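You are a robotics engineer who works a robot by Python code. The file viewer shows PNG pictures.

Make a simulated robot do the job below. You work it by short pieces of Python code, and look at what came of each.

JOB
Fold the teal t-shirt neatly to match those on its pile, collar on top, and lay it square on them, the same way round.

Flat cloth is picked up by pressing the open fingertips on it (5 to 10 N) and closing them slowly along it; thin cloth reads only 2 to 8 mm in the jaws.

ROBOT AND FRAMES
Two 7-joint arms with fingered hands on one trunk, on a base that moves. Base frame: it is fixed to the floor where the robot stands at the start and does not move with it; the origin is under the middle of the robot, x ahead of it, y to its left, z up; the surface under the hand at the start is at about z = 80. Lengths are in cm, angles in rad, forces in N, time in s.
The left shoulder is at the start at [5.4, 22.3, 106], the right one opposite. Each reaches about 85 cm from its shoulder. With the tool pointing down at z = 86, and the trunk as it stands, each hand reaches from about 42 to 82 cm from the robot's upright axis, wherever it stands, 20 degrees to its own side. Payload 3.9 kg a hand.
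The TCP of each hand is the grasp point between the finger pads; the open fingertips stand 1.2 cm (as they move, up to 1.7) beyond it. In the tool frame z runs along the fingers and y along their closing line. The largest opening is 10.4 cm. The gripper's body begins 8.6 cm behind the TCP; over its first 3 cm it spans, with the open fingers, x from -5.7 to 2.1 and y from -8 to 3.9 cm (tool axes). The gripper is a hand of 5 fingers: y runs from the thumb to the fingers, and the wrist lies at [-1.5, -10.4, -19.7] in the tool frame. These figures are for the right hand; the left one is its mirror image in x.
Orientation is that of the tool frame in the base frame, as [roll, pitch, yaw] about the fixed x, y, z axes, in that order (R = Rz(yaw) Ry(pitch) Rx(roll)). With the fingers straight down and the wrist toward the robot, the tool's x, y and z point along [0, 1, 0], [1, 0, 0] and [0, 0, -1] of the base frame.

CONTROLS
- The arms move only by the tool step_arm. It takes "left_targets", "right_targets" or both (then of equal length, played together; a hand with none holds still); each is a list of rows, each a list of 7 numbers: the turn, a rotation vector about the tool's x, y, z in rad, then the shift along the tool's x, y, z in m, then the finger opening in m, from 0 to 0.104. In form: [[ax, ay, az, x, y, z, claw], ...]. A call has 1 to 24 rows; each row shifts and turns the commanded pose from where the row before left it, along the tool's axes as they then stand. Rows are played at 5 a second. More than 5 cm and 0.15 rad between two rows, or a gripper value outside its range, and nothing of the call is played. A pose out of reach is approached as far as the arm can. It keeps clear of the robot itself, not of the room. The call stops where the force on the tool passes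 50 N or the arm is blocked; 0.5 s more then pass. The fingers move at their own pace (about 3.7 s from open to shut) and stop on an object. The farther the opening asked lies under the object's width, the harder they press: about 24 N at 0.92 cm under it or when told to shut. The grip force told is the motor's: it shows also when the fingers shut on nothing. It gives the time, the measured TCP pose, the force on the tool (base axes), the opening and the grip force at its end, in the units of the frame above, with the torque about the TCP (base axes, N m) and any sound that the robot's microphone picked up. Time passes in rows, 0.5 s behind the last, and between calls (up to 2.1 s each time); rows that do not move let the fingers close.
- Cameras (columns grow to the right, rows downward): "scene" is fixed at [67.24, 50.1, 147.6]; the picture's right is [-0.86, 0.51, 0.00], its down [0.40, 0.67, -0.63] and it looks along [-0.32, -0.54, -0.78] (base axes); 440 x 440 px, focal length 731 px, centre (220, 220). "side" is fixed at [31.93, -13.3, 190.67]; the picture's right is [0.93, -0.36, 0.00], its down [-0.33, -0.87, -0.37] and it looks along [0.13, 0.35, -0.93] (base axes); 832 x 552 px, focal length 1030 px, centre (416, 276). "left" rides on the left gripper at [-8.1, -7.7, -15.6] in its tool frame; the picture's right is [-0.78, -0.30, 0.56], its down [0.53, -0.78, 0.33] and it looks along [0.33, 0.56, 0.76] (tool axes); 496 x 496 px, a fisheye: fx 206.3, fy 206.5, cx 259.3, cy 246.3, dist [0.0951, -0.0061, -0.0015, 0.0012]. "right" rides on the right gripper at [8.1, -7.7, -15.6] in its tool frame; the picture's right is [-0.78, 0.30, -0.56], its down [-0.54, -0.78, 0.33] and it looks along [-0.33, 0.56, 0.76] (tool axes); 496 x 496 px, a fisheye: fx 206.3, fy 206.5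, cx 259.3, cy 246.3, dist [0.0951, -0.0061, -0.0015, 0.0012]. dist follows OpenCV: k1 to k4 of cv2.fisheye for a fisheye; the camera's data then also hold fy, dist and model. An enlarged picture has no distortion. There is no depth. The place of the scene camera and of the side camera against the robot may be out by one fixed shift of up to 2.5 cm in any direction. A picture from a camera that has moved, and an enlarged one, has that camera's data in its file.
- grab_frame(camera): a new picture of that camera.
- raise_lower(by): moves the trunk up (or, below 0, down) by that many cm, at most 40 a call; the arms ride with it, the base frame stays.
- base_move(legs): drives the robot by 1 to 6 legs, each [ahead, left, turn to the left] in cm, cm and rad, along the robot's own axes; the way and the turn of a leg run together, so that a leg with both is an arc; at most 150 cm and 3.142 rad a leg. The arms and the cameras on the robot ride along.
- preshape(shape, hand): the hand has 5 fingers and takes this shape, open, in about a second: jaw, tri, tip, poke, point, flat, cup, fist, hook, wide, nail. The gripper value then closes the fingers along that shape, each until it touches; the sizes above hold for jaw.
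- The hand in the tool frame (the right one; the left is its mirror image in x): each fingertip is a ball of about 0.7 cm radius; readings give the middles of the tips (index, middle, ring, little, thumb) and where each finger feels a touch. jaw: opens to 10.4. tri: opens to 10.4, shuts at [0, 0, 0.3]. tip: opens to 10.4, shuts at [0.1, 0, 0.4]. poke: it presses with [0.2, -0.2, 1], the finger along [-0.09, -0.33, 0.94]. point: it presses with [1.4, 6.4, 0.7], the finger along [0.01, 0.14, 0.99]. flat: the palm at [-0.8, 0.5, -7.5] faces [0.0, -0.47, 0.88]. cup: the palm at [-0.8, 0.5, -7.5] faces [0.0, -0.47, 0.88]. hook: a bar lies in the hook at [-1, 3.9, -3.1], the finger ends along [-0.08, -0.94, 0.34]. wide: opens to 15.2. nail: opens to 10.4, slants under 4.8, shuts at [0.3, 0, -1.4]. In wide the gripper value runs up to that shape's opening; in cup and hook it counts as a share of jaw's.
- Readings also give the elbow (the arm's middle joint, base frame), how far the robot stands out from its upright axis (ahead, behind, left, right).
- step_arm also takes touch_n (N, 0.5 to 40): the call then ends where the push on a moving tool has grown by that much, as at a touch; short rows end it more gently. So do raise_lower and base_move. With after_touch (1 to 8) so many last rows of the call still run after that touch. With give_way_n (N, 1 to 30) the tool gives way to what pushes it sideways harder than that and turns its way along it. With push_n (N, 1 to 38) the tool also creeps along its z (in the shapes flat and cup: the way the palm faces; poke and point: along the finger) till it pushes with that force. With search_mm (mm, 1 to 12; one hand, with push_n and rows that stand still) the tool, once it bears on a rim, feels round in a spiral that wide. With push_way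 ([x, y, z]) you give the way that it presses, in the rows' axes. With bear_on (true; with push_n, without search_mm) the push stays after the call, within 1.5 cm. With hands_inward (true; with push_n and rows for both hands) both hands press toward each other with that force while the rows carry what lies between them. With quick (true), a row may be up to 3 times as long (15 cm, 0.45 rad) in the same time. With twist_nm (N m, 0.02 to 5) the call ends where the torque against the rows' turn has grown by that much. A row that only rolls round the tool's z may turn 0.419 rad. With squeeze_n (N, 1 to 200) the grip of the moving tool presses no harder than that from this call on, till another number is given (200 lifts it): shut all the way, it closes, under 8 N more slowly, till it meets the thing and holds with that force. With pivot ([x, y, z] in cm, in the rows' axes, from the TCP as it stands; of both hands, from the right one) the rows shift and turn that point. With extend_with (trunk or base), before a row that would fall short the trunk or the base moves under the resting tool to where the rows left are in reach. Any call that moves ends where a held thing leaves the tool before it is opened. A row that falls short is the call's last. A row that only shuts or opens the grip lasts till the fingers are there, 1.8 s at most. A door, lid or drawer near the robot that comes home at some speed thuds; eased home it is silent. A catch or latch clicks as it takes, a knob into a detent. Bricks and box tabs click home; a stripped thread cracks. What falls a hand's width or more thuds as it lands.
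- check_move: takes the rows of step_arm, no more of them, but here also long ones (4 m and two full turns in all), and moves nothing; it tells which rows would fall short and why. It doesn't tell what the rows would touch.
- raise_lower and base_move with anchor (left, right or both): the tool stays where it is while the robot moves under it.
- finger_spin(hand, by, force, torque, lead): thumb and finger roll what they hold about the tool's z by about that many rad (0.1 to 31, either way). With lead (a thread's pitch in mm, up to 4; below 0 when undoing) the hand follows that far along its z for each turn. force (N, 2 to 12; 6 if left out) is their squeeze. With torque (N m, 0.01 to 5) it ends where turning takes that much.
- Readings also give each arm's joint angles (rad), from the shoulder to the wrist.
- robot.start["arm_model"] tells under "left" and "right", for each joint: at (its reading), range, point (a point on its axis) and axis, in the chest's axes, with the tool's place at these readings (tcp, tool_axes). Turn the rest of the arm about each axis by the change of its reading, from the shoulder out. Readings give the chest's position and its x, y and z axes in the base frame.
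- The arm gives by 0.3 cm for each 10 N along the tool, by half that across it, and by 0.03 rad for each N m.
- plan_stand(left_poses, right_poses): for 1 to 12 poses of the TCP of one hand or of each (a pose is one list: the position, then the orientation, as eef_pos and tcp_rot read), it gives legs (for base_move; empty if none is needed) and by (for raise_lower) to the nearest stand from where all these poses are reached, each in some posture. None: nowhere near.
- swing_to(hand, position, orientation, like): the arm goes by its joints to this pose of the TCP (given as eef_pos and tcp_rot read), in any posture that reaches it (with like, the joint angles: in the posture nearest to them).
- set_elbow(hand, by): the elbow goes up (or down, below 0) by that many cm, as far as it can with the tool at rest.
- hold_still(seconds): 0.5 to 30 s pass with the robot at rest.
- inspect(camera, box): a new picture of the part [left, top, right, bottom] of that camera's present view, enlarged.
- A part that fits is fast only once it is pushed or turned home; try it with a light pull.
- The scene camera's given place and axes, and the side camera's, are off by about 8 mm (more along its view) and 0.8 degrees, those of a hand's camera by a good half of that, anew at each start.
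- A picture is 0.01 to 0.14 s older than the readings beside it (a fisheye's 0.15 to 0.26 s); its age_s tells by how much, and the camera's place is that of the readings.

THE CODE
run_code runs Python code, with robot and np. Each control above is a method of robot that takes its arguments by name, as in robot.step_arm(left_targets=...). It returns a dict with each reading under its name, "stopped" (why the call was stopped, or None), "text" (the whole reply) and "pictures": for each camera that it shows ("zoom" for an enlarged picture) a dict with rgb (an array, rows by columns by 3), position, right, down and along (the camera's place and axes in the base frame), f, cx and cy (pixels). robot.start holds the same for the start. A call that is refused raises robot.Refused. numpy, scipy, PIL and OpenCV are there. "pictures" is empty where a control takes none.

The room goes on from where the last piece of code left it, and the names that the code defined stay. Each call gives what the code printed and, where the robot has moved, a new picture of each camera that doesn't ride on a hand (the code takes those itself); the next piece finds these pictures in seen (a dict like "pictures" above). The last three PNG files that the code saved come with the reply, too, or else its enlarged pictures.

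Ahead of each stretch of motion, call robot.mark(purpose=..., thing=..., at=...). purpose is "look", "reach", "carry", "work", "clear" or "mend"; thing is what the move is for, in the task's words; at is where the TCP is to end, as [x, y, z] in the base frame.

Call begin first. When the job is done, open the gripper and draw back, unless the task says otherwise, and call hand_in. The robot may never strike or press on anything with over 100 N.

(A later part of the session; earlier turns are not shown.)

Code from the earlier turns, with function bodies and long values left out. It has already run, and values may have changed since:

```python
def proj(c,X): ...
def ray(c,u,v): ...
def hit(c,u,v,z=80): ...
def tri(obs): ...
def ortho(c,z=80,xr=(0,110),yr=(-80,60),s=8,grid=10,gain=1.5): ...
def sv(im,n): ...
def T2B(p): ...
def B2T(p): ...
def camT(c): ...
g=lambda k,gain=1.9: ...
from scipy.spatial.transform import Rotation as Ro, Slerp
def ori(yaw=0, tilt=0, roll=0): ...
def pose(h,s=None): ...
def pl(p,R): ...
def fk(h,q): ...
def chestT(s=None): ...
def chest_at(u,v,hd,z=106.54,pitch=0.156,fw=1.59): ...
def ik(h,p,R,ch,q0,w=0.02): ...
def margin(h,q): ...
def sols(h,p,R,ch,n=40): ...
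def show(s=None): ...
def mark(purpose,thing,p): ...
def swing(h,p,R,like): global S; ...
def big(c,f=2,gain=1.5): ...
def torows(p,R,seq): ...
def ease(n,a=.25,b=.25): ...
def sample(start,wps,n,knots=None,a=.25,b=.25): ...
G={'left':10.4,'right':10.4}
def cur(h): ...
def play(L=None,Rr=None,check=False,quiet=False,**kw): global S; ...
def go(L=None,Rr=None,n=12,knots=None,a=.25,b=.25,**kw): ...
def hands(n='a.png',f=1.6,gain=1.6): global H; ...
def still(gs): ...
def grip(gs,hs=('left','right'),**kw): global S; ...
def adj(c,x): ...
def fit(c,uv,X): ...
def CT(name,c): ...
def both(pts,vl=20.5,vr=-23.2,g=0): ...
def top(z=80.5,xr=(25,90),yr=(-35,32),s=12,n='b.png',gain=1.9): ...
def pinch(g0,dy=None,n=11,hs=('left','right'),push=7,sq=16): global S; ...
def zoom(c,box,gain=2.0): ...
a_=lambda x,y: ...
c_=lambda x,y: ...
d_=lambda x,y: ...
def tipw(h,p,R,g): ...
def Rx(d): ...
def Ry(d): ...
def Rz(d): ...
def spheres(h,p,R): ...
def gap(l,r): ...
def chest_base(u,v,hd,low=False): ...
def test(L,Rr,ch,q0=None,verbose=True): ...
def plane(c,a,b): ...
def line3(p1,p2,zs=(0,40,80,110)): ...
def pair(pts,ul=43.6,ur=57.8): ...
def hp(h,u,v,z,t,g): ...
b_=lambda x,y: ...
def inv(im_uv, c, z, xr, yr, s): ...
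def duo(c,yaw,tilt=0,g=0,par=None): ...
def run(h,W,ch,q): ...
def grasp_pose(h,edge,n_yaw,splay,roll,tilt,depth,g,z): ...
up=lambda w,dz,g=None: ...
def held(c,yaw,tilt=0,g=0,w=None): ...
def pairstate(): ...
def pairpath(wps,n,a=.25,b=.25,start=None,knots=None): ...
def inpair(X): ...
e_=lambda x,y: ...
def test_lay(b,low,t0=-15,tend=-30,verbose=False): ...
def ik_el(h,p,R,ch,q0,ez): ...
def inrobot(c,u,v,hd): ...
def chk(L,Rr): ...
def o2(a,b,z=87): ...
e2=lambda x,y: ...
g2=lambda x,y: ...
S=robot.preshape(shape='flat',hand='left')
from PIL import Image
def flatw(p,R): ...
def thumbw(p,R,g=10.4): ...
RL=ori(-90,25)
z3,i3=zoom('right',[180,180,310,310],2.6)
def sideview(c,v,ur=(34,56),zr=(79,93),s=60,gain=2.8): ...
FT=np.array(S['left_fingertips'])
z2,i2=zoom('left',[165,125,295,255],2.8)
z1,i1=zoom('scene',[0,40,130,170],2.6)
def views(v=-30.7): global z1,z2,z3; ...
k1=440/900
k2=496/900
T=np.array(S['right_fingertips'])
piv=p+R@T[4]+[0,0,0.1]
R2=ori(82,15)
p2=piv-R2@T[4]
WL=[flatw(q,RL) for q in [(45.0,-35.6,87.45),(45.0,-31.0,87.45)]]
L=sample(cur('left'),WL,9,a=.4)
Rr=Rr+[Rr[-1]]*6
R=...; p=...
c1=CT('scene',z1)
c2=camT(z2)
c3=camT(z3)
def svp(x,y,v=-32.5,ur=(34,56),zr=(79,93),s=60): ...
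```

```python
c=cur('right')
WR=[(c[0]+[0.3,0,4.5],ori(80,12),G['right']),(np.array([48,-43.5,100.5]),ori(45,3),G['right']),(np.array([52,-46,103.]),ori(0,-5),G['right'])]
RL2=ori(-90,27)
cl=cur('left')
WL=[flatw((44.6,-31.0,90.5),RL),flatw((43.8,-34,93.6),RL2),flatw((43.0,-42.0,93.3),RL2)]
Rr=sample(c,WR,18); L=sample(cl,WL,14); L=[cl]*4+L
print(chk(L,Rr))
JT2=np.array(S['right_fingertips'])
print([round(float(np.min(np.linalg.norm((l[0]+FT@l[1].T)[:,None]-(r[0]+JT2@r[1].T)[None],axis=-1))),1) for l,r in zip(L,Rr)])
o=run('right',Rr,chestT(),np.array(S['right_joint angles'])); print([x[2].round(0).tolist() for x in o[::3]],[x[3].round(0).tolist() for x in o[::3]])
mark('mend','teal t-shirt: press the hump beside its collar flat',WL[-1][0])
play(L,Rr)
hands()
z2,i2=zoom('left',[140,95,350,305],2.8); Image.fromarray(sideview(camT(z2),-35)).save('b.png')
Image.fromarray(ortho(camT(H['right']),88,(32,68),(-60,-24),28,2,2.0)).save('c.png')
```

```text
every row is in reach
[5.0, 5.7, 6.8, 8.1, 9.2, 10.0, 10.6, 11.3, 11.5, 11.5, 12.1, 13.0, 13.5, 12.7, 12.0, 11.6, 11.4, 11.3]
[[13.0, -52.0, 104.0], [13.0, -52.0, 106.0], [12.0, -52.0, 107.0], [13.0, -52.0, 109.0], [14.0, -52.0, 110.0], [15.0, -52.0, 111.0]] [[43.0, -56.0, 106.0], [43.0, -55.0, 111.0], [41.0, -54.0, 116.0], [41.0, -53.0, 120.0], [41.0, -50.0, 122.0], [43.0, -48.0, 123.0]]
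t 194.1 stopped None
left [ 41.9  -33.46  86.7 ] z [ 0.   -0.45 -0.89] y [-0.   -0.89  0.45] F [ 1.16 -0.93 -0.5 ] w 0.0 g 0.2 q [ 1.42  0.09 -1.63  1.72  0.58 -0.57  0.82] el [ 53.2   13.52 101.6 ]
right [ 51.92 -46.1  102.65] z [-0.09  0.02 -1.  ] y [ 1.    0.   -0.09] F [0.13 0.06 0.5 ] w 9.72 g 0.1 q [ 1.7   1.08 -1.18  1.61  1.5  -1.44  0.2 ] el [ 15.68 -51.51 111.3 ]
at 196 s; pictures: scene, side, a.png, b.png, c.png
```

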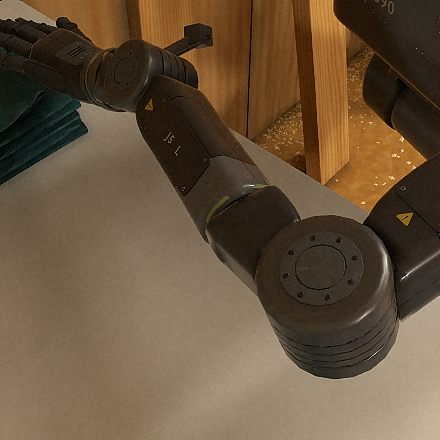

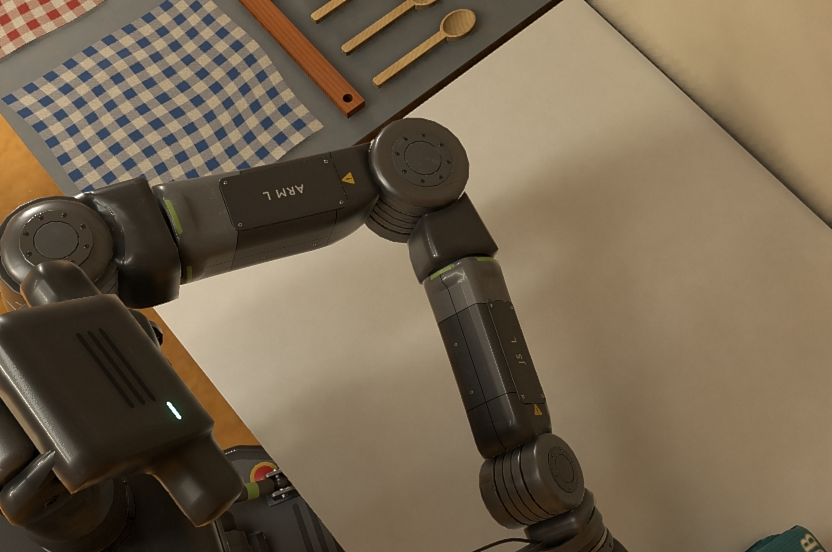

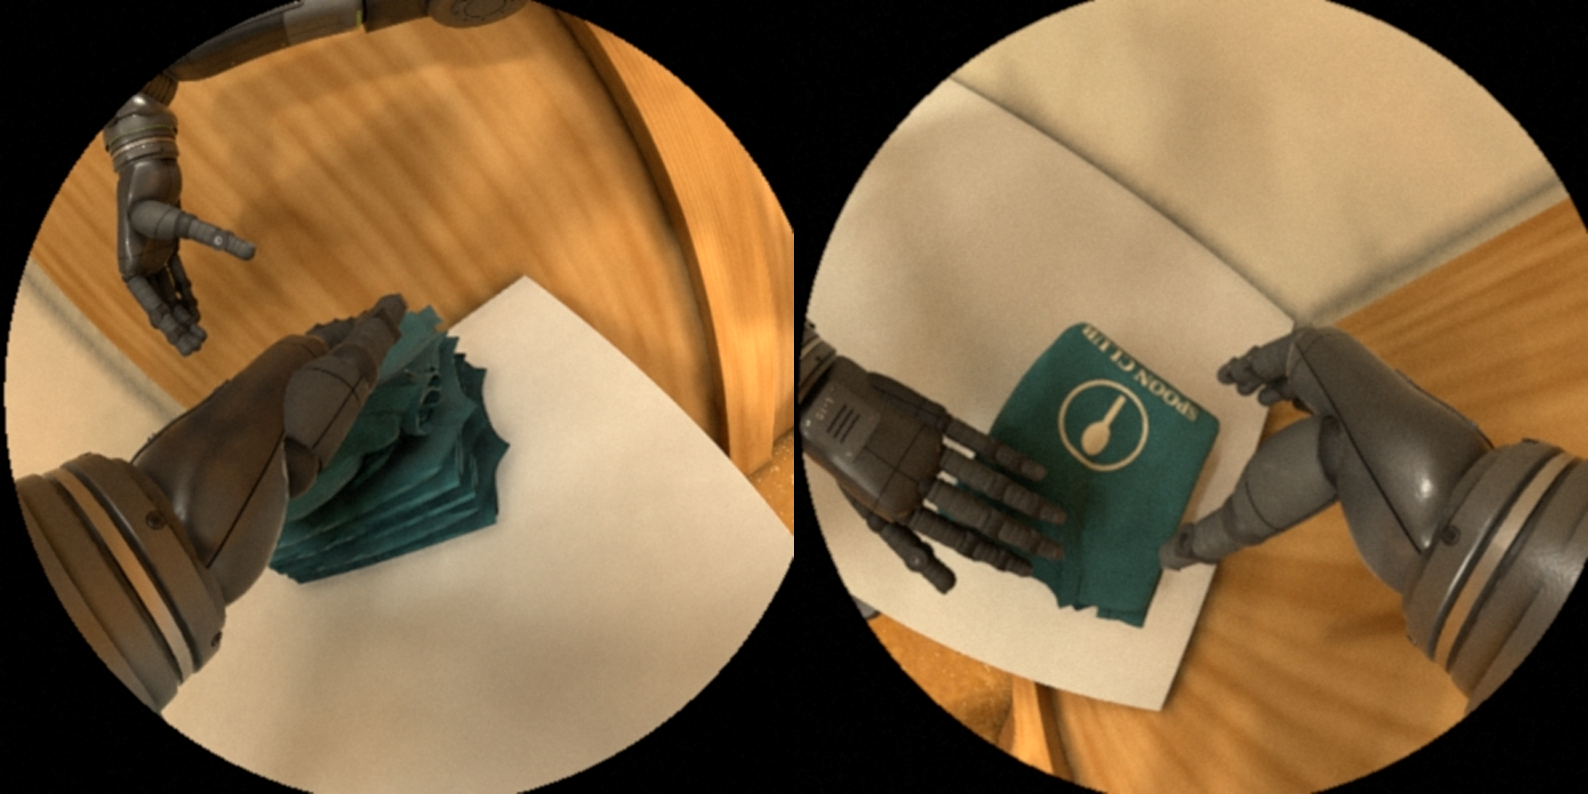

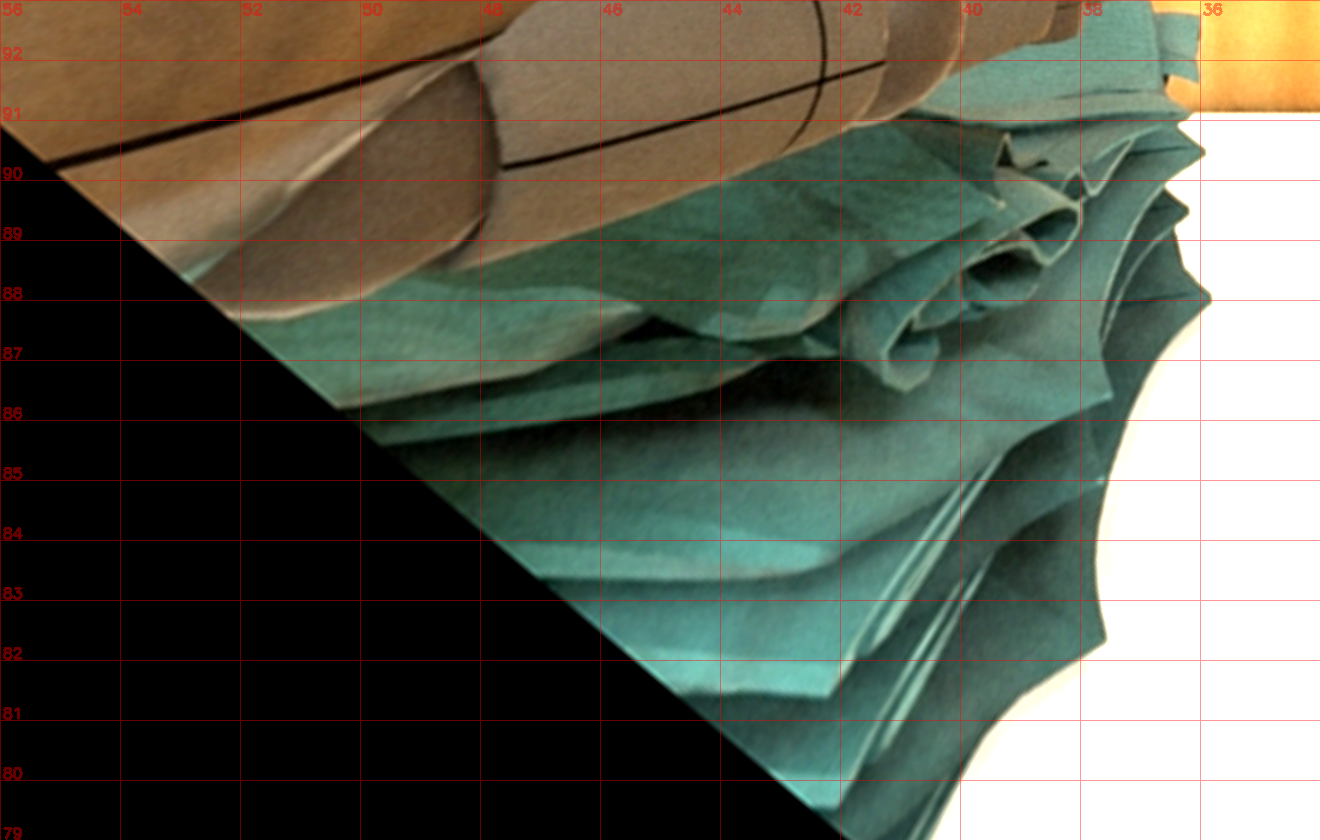

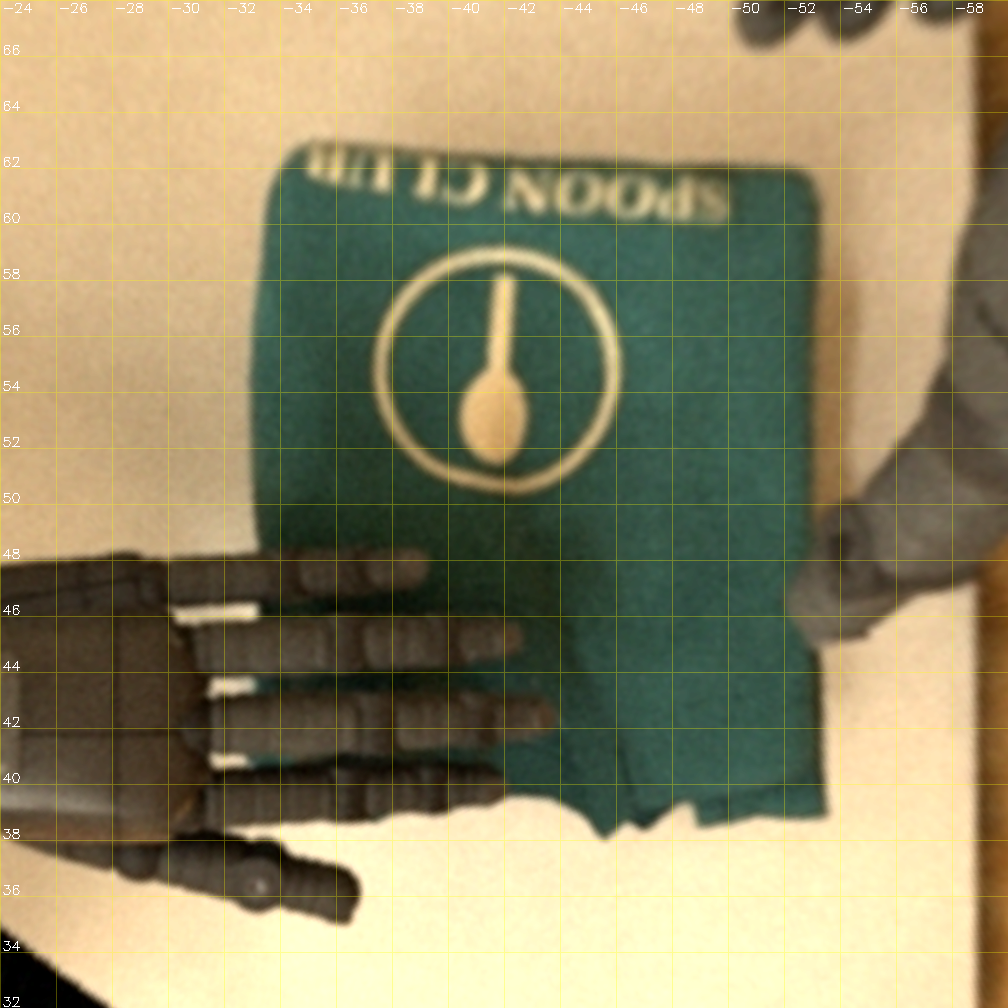

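```python
WL=[flatw((42.8,-42.3,92.0),RL2),flatw((42.8,-41.0,87.0),RL2)]
mark('mend','teal t-shirt: press the hump beside its collar flat',WL[-1][0])
go(WL,None,n=14,b=.4,touch_n=5)
p,R=pose('left'); print((p+np.array(S['left_fingertips'])@R.T).round(2).tolist())
hands()
z2,i2=zoom('left',[140,95,350,305],2.8); Image.fromarray(sideview(camT(z2),-34)).save('b.png')
Image.fromarray(ortho(camT(H['right']),87,(32,68),(-60,-24),28,2,2.0)).save('c.png')
```

```text
t 199.9 stopped stopped in row 14 (left hand): the force on the tool changed by as much as was asked; the commanded pose now lies on the row's line, as far along as the tool got
left [ 41.66 -32.79  80.99] z [ 0.   -0.46 -0.89] y [-0.   -0.89  0.46] F [ 1.22 -1.37  0.9 ] w 9.59 g 0.1 q [ 1.25  0.11 -1.64  1.68  0.43 -0.5   0.79] el [51.72 14.76 96.6 ]
right [ 51.99 -46.08 102.6 ] z [-0.09  0.02 -1.  ] y [ 1.    0.   -0.09] F [ 0.09 -0.03  0.5 ] w 9.72 g 0.2 q [ 1.7   1.08 -1.18  1.61  1.5  -1.43  0.2 ] el [ 15.81 -51.45 111.3 ]
[[40.42, -40.1, 87.98], [42.75, -41.29, 87.59], [44.82, -40.35, 87.72], [47.18, -37.79, 88.04], [37.63, -35.73, 87.78]]
at 202 s; pictures: scene, side, a.png, b.png, c.png
```

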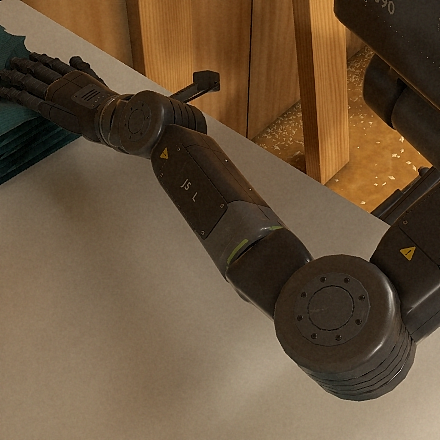

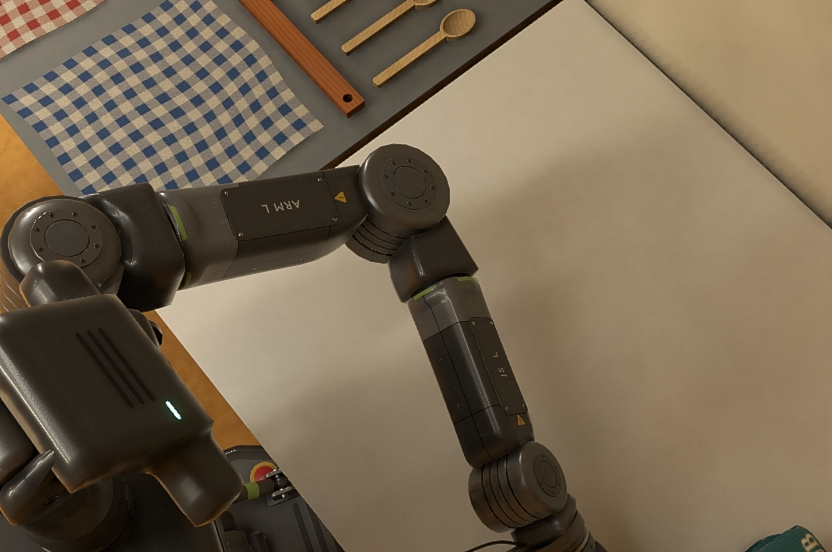

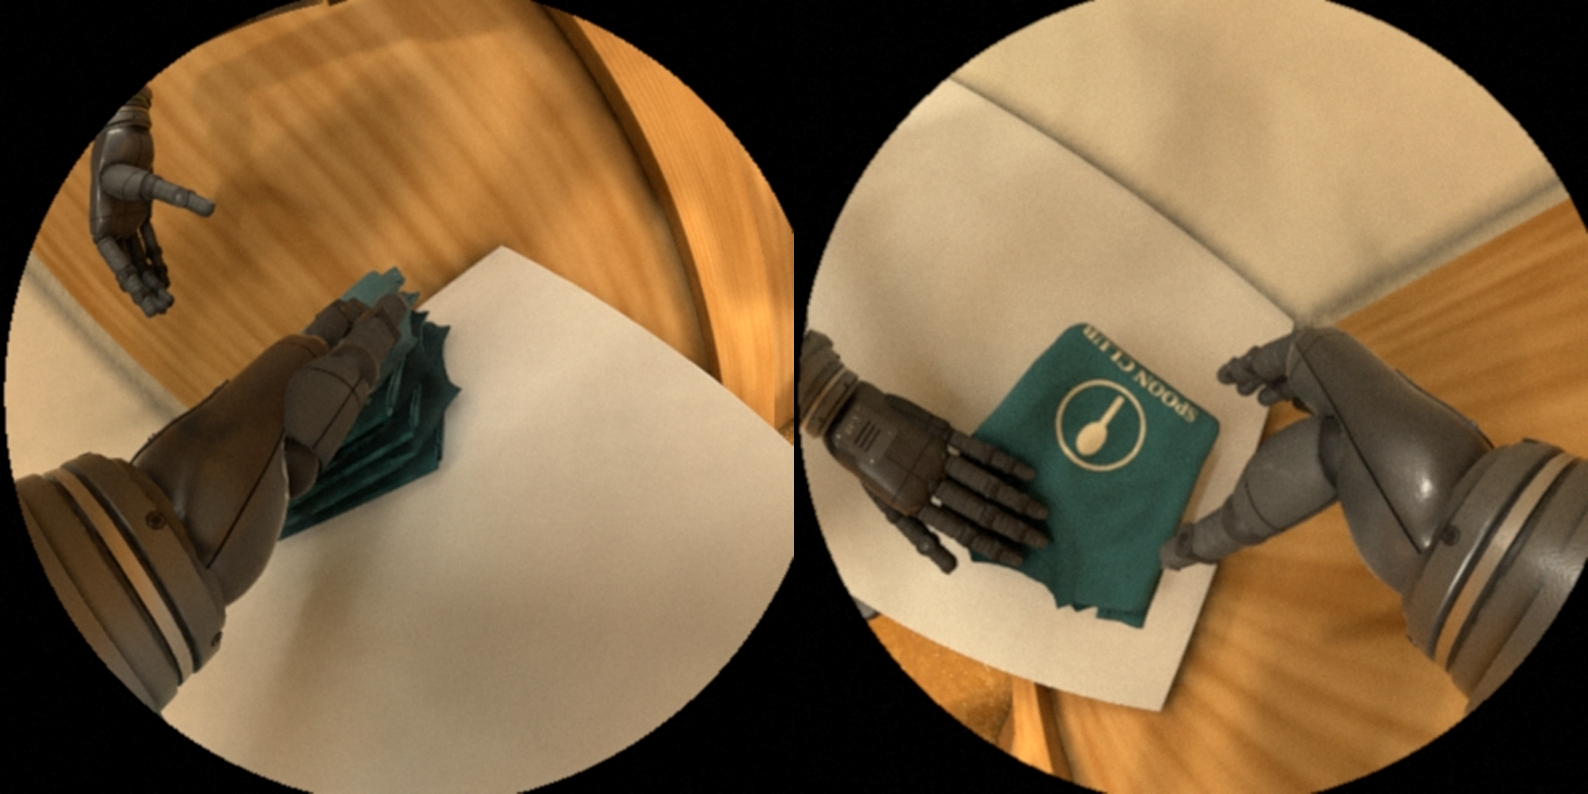

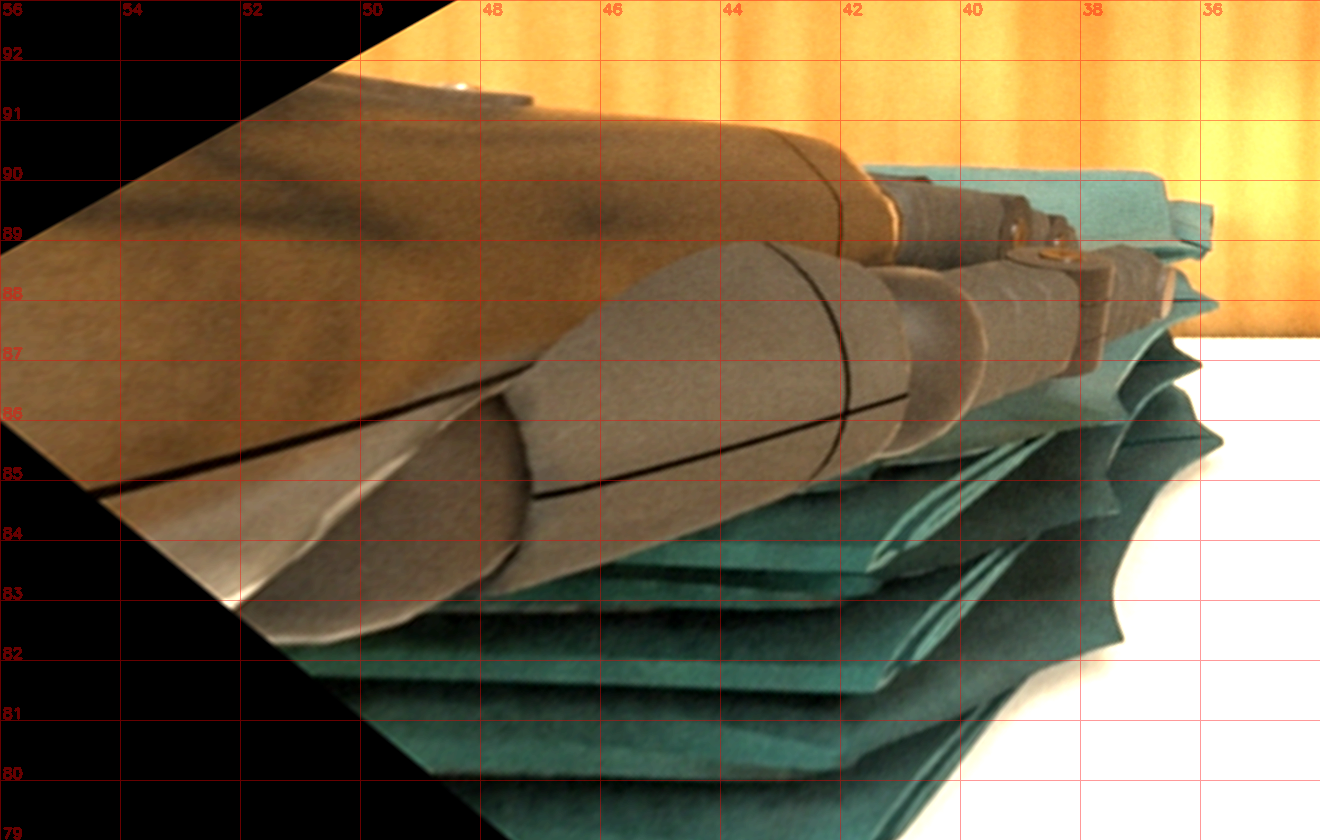

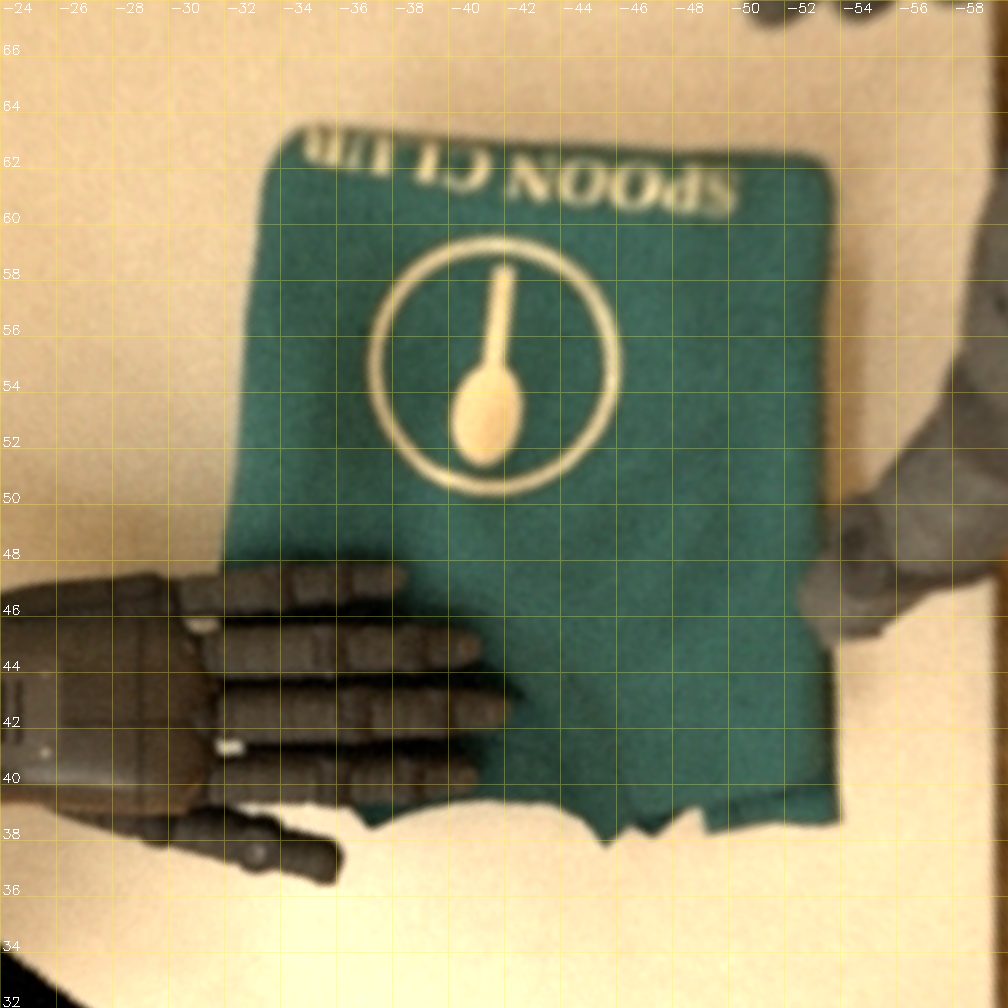

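```python
p,R=pose('left')
WL=[(p+[0,0.1,3.0],R,G['left']),(p+[0.5,5,8.5],ori(-89,21),G['left']),(np.array([43.9,-18,93.]),ori(-85,10),G['left'])]
mark('clear','teal t-shirt',WL[-1][0])
go(WL,None,n=11)
hands()
z1,i1=zoom('scene',[0,20,130,150],2.6); Image.fromarray(i1).resize((900,900),Image.BICUBIC).save('b.png')
z3,i3=zoom('right',[50,170,300,420],2.0)
Image.fromarray(ortho(camT(z3),87.3,(32,68),(-60,-24),28,2,2.2)).save('c.png')
```

```text
t 204.6 stopped None
left [ 43.94 -18.12  93.08] z [ 0.01 -0.17 -0.99] y [ 0.08 -0.98  0.17] F [ 0.75 -0.89  0.1 ] w 0.0 g 0.1 q [ 1.75  0.42 -1.62  2.12  1.1  -0.85  0.75] el [ 55.67  23.77 112.4 ]
right [ 51.99 -46.09 102.62] z [-0.09  0.02 -1.  ] y [ 1.    0.   -0.09] F [0.  0.  0.5] w 9.72 g 0.0 q [ 1.7   1.08 -1.18  1.61  1.5  -1.43  0.2 ] el [ 15.68 -51.51 111.2 ]
at 207 s; pictures: scene, side, a.png, b.png, c.png
```

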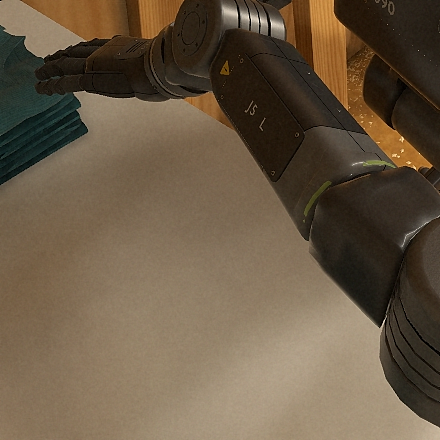

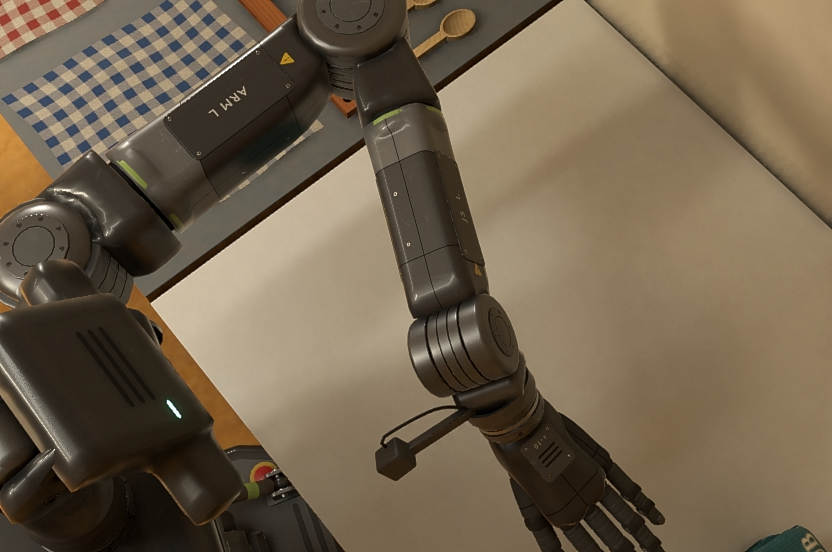

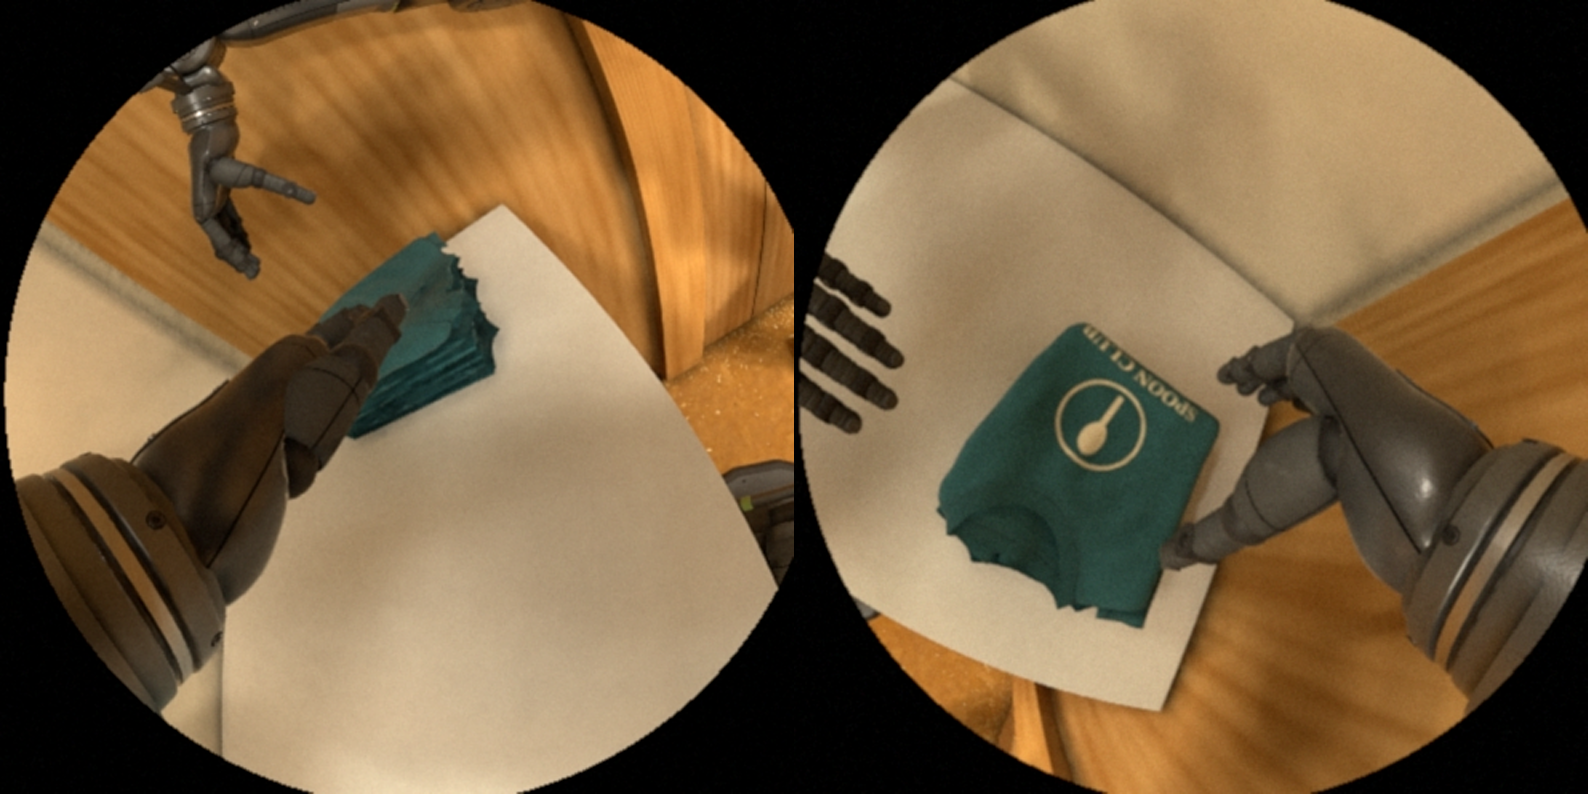

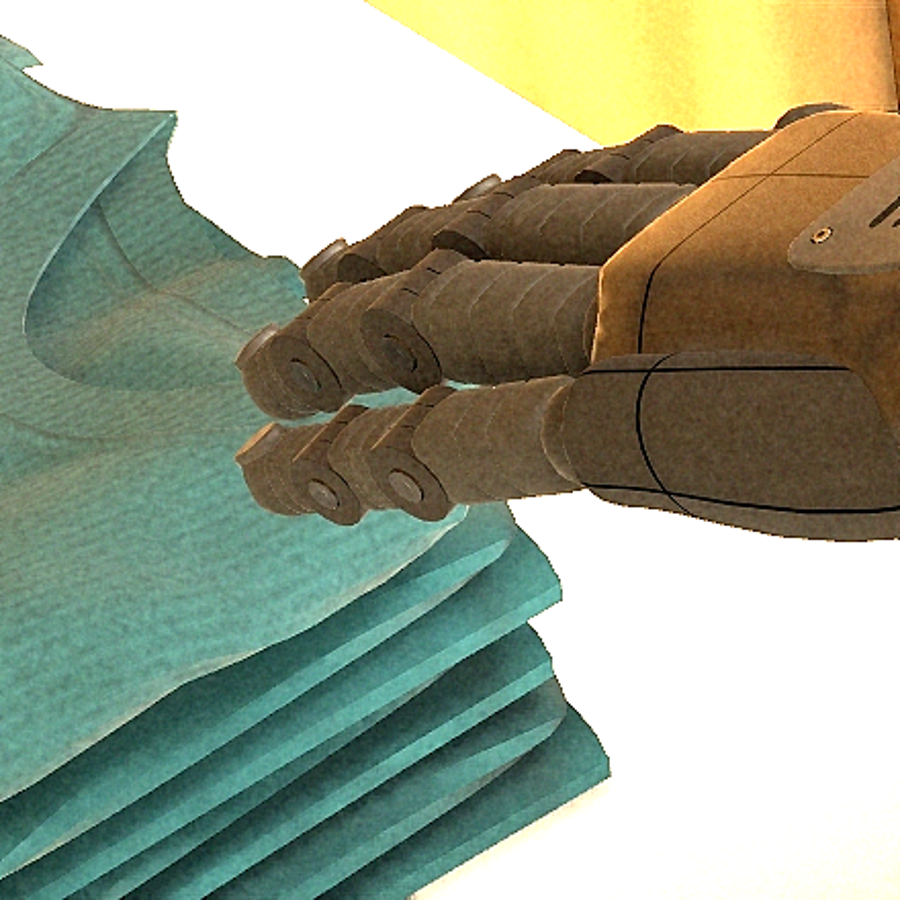

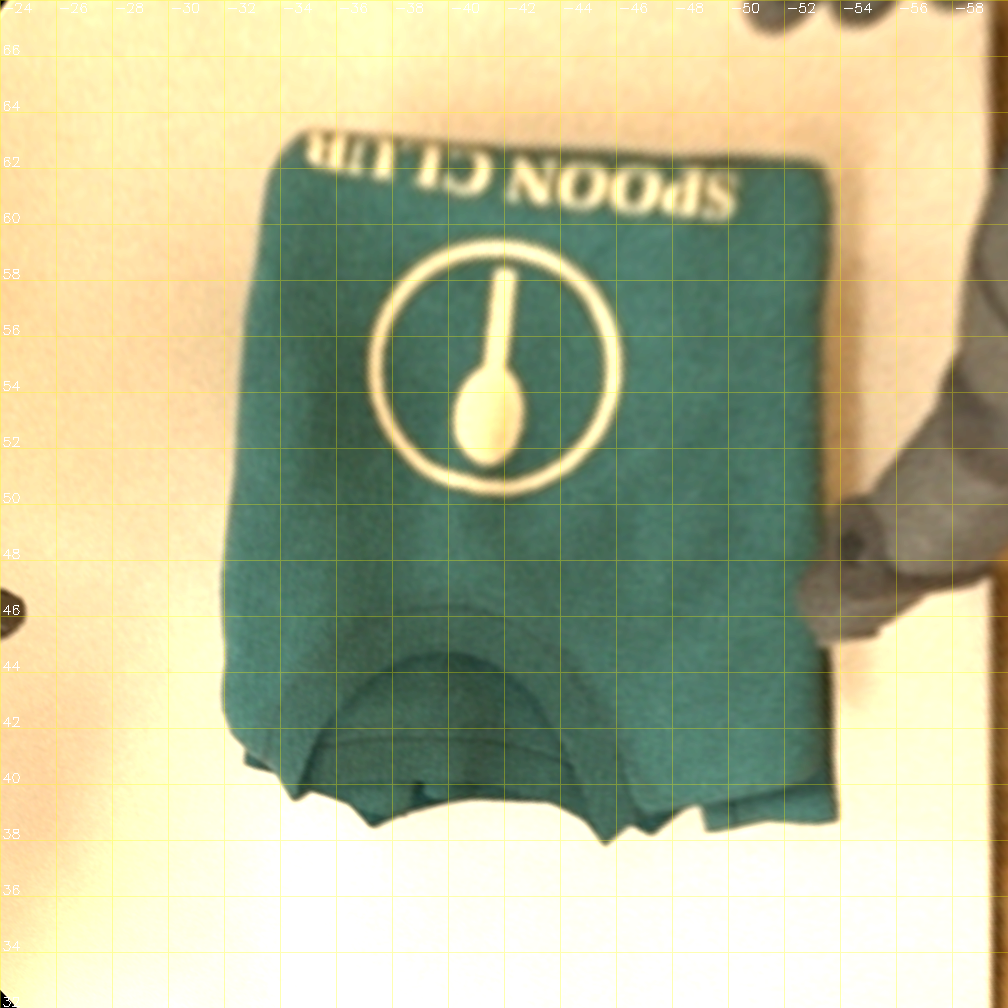

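```python
z2,i2=zoom('left',[190,130,330,280],2.8); Image.fromarray(i2).resize((1100,1100),Image.BICUBIC).save('a.png')
z3,i3=zoom('right',[70,190,280,400],2.2); Image.fromarray(i3).resize((1100,1100),Image.BICUBIC).save('b.png')
Image.fromarray(sideview(camT(z2),-32.3,ur=(34,66),zr=(78,98),s=42)).save('c.png')
print(camT(z2)['position'],camT(z3)['position'])
```

```text
[ 34.87  -8.59 107.17] [ 45.61 -38.25 118.95]
at 210 s; pictures: a.png, b.png, c.png
```

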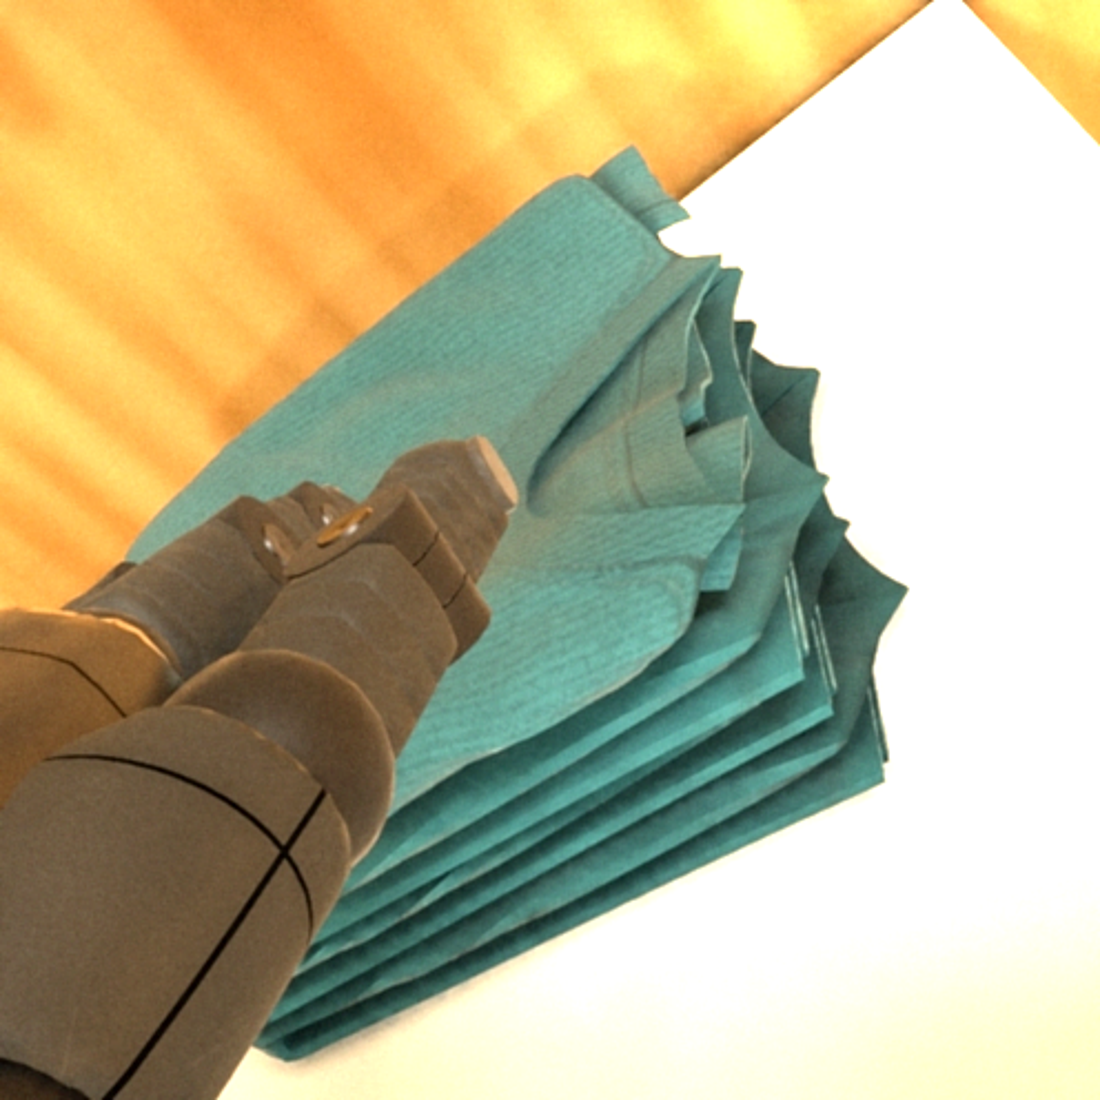

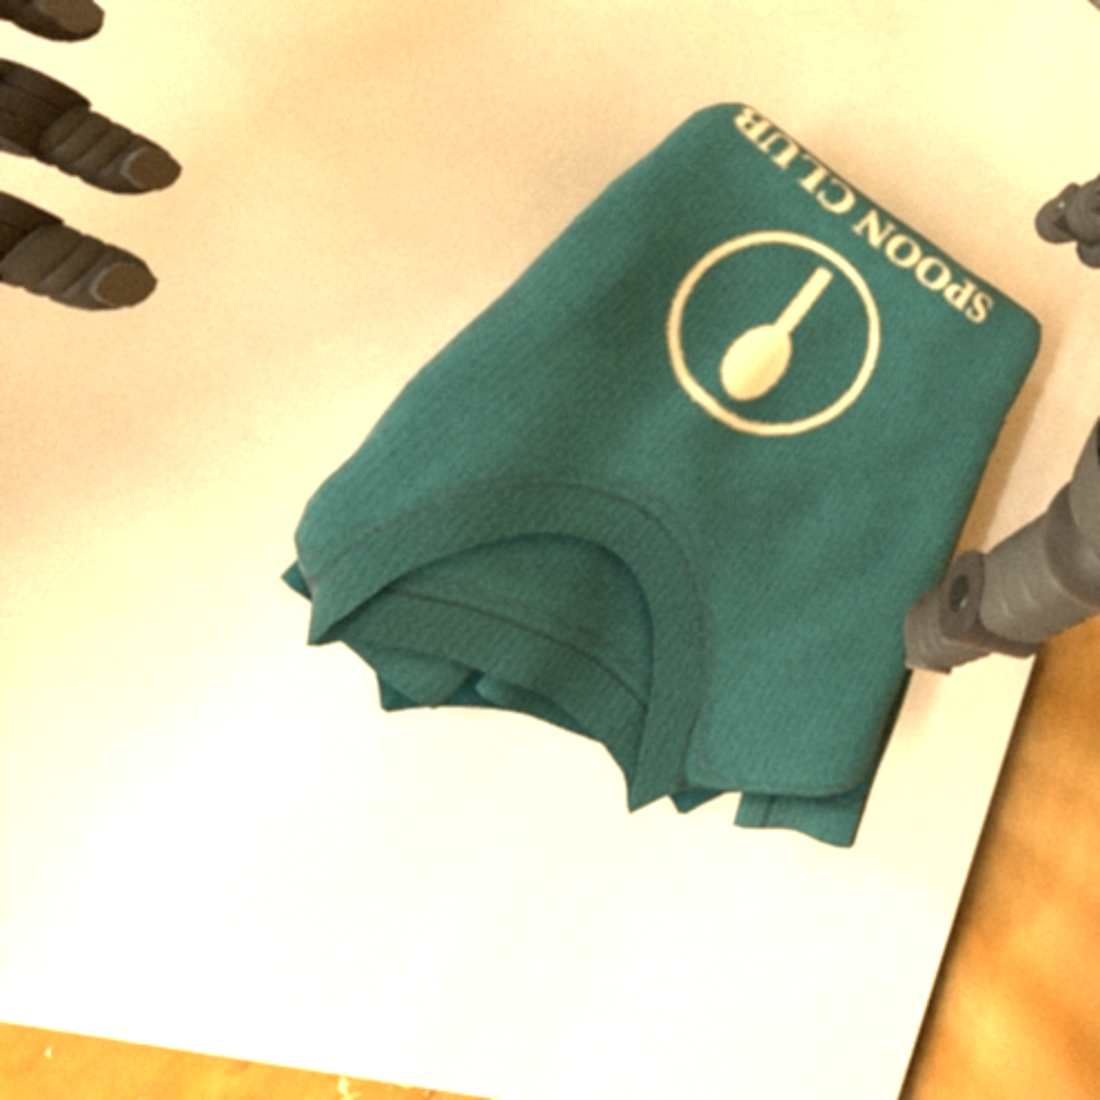

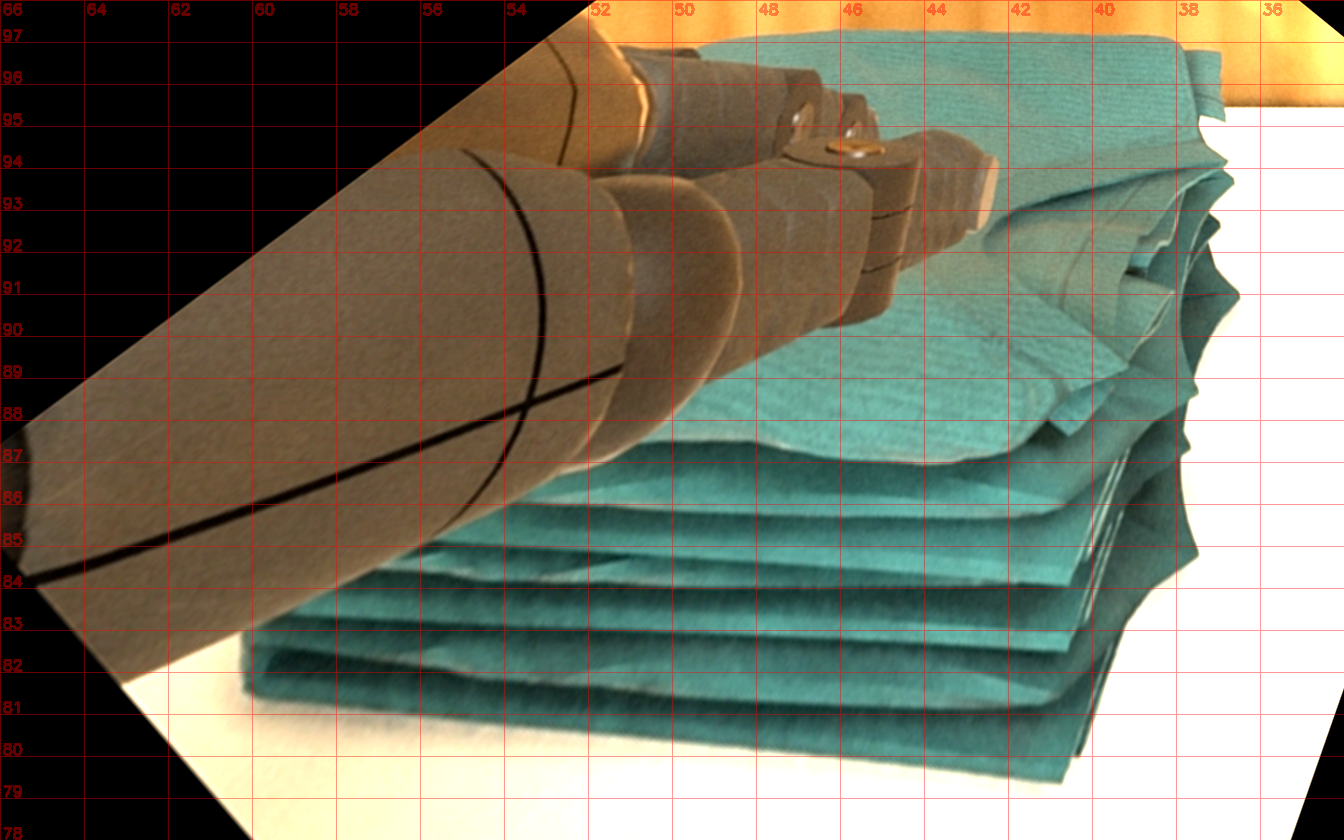

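```python
k=496/1100; c2=camT(z2); c3=camT(z3)
for n,a,b in [('L collar',(745,505),(309,644)),('R collar',(720,255),(631,811)),('L hem',(728,590),(281,576)),('R hem',(633,146),(852,846)),('R hem flap',(689,217),(735,824)),('R shoulder',(580,176),(852,791)),('L shoulder',(680,640),(297,530)),('neck',(527,500),(570,533)),('pile L collar',(829,478),(384,709)),('pile R collar',(742,269),(683,813))]:
    print(n,tri([(c2,a[0]*k,a[1]*k),(c3,b[0]*k,b[1]*k)]))
for n,b,z in [('far L',(712,107),86.8),('far R',(1040,325),86.8),('left edge',(410,382),87.2)]:
    print(n,hit(c3,b[0]*k,b[1]*k,z))
```

```text
L collar (array([ 39.5 , -34.52,  87.59]), [0.05, 0.05])
R collar (array([ 37.78, -45.76,  86.81]), [0.09, 0.09])
L hem (array([ 40.7 , -32.71,  87.23]), [0.02, 0.02])
R hem (array([ 38.75, -54.04,  87.18]), [0.09, 0.09])
R hem flap (array([ 38.18, -49.59,  86.34]), [0.11, 0.11])
R shoulder (array([ 40.48, -52.77,  88.06]), [0.06, 0.06])
L shoulder (array([ 42.03, -32.2 ,  87.24]), [0.09, 0.09])
neck (array([ 44.67, -39.01,  88.26]), [0.03, 0.03])
pile L collar (array([ 37.95, -37.21,  84.8 ]), [0.06, 0.06])
pile R collar (array([ 37.66, -48.07,  84.74]), [0.1, 0.1])
far L [ 62.52 -33.91  86.8 ]
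far R [ 62.33 -53.62  86.8 ]
left edge [ 46.98 -31.92  87.2 ]
at 210 s; pictures: none, as the robot has not moved
```

```python
WL=[(np.array([44,2,99.]),ori(-65,6),G['left'])]
WR=[(np.array([48,-27,107.]),ori(5,-3),10.4)]
L=sample(cur('left'),WL,11); Rr=sample(cur('right'),WR,11)
t=chk(L,Rr); print(t,[gap(l,r)[0] for l,r in zip(L,Rr)])
o=run('right',Rr,chestT(),np.array(S['right_joint angles'])); print([x[2].round(0).tolist() for x in o[::2]])
o=run('left',L,chestT(),np.array(S['left_joint angles'])); print([x[2].round(0).tolist() for x in o[::2]])
if 'every row is in reach' in t:
    mark('clear','teal t-shirt',WR[0][0])
    play(L,Rr)
    S=robot.preshape(shape='jaw',hand='left'); show()
    hands()
    z1,i1=zoom('scene',[0,15,180,195],2.4); Image.fromarray(i1).resize((900,900),Image.BICUBIC).save('b.png')
    Image.fromarray(ortho(camT(H['right']),87.3,(32,68),(-60,-24),24,2,2.0)).save('c.png')
```

```text
left hand would fall short: row 8, 9, 10 (row 8: joint 4 at its end (1 is at the shoulder); short by 1.3 cm and 0.017 rad; the last pose is in reach with the trunk moved by -10.0 cm; with extend_with the robot looks for a place from which the rows are in reach) [21.1, 21.1, 21.1, 21.1, 21.2, 21.2, 21.3, 21.3, 21.4, 21.5, 21.5]
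[[16.0, -52.0, 111.0], [16.0, -52.0, 111.0], [17.0, -52.0, 112.0], [18.0, -51.0, 113.0], [20.0, -50.0, 114.0], [21.0, -50.0, 114.0]]
[[56.0, 24.0, 113.0], [55.0, 27.0, 113.0], [54.0, 32.0, 114.0], [52.0, 36.0, 114.0], [51.0, 39.0, 112.0], [50.0, 41.0, 112.0]]
at 212 s; pictures: scene, side
```

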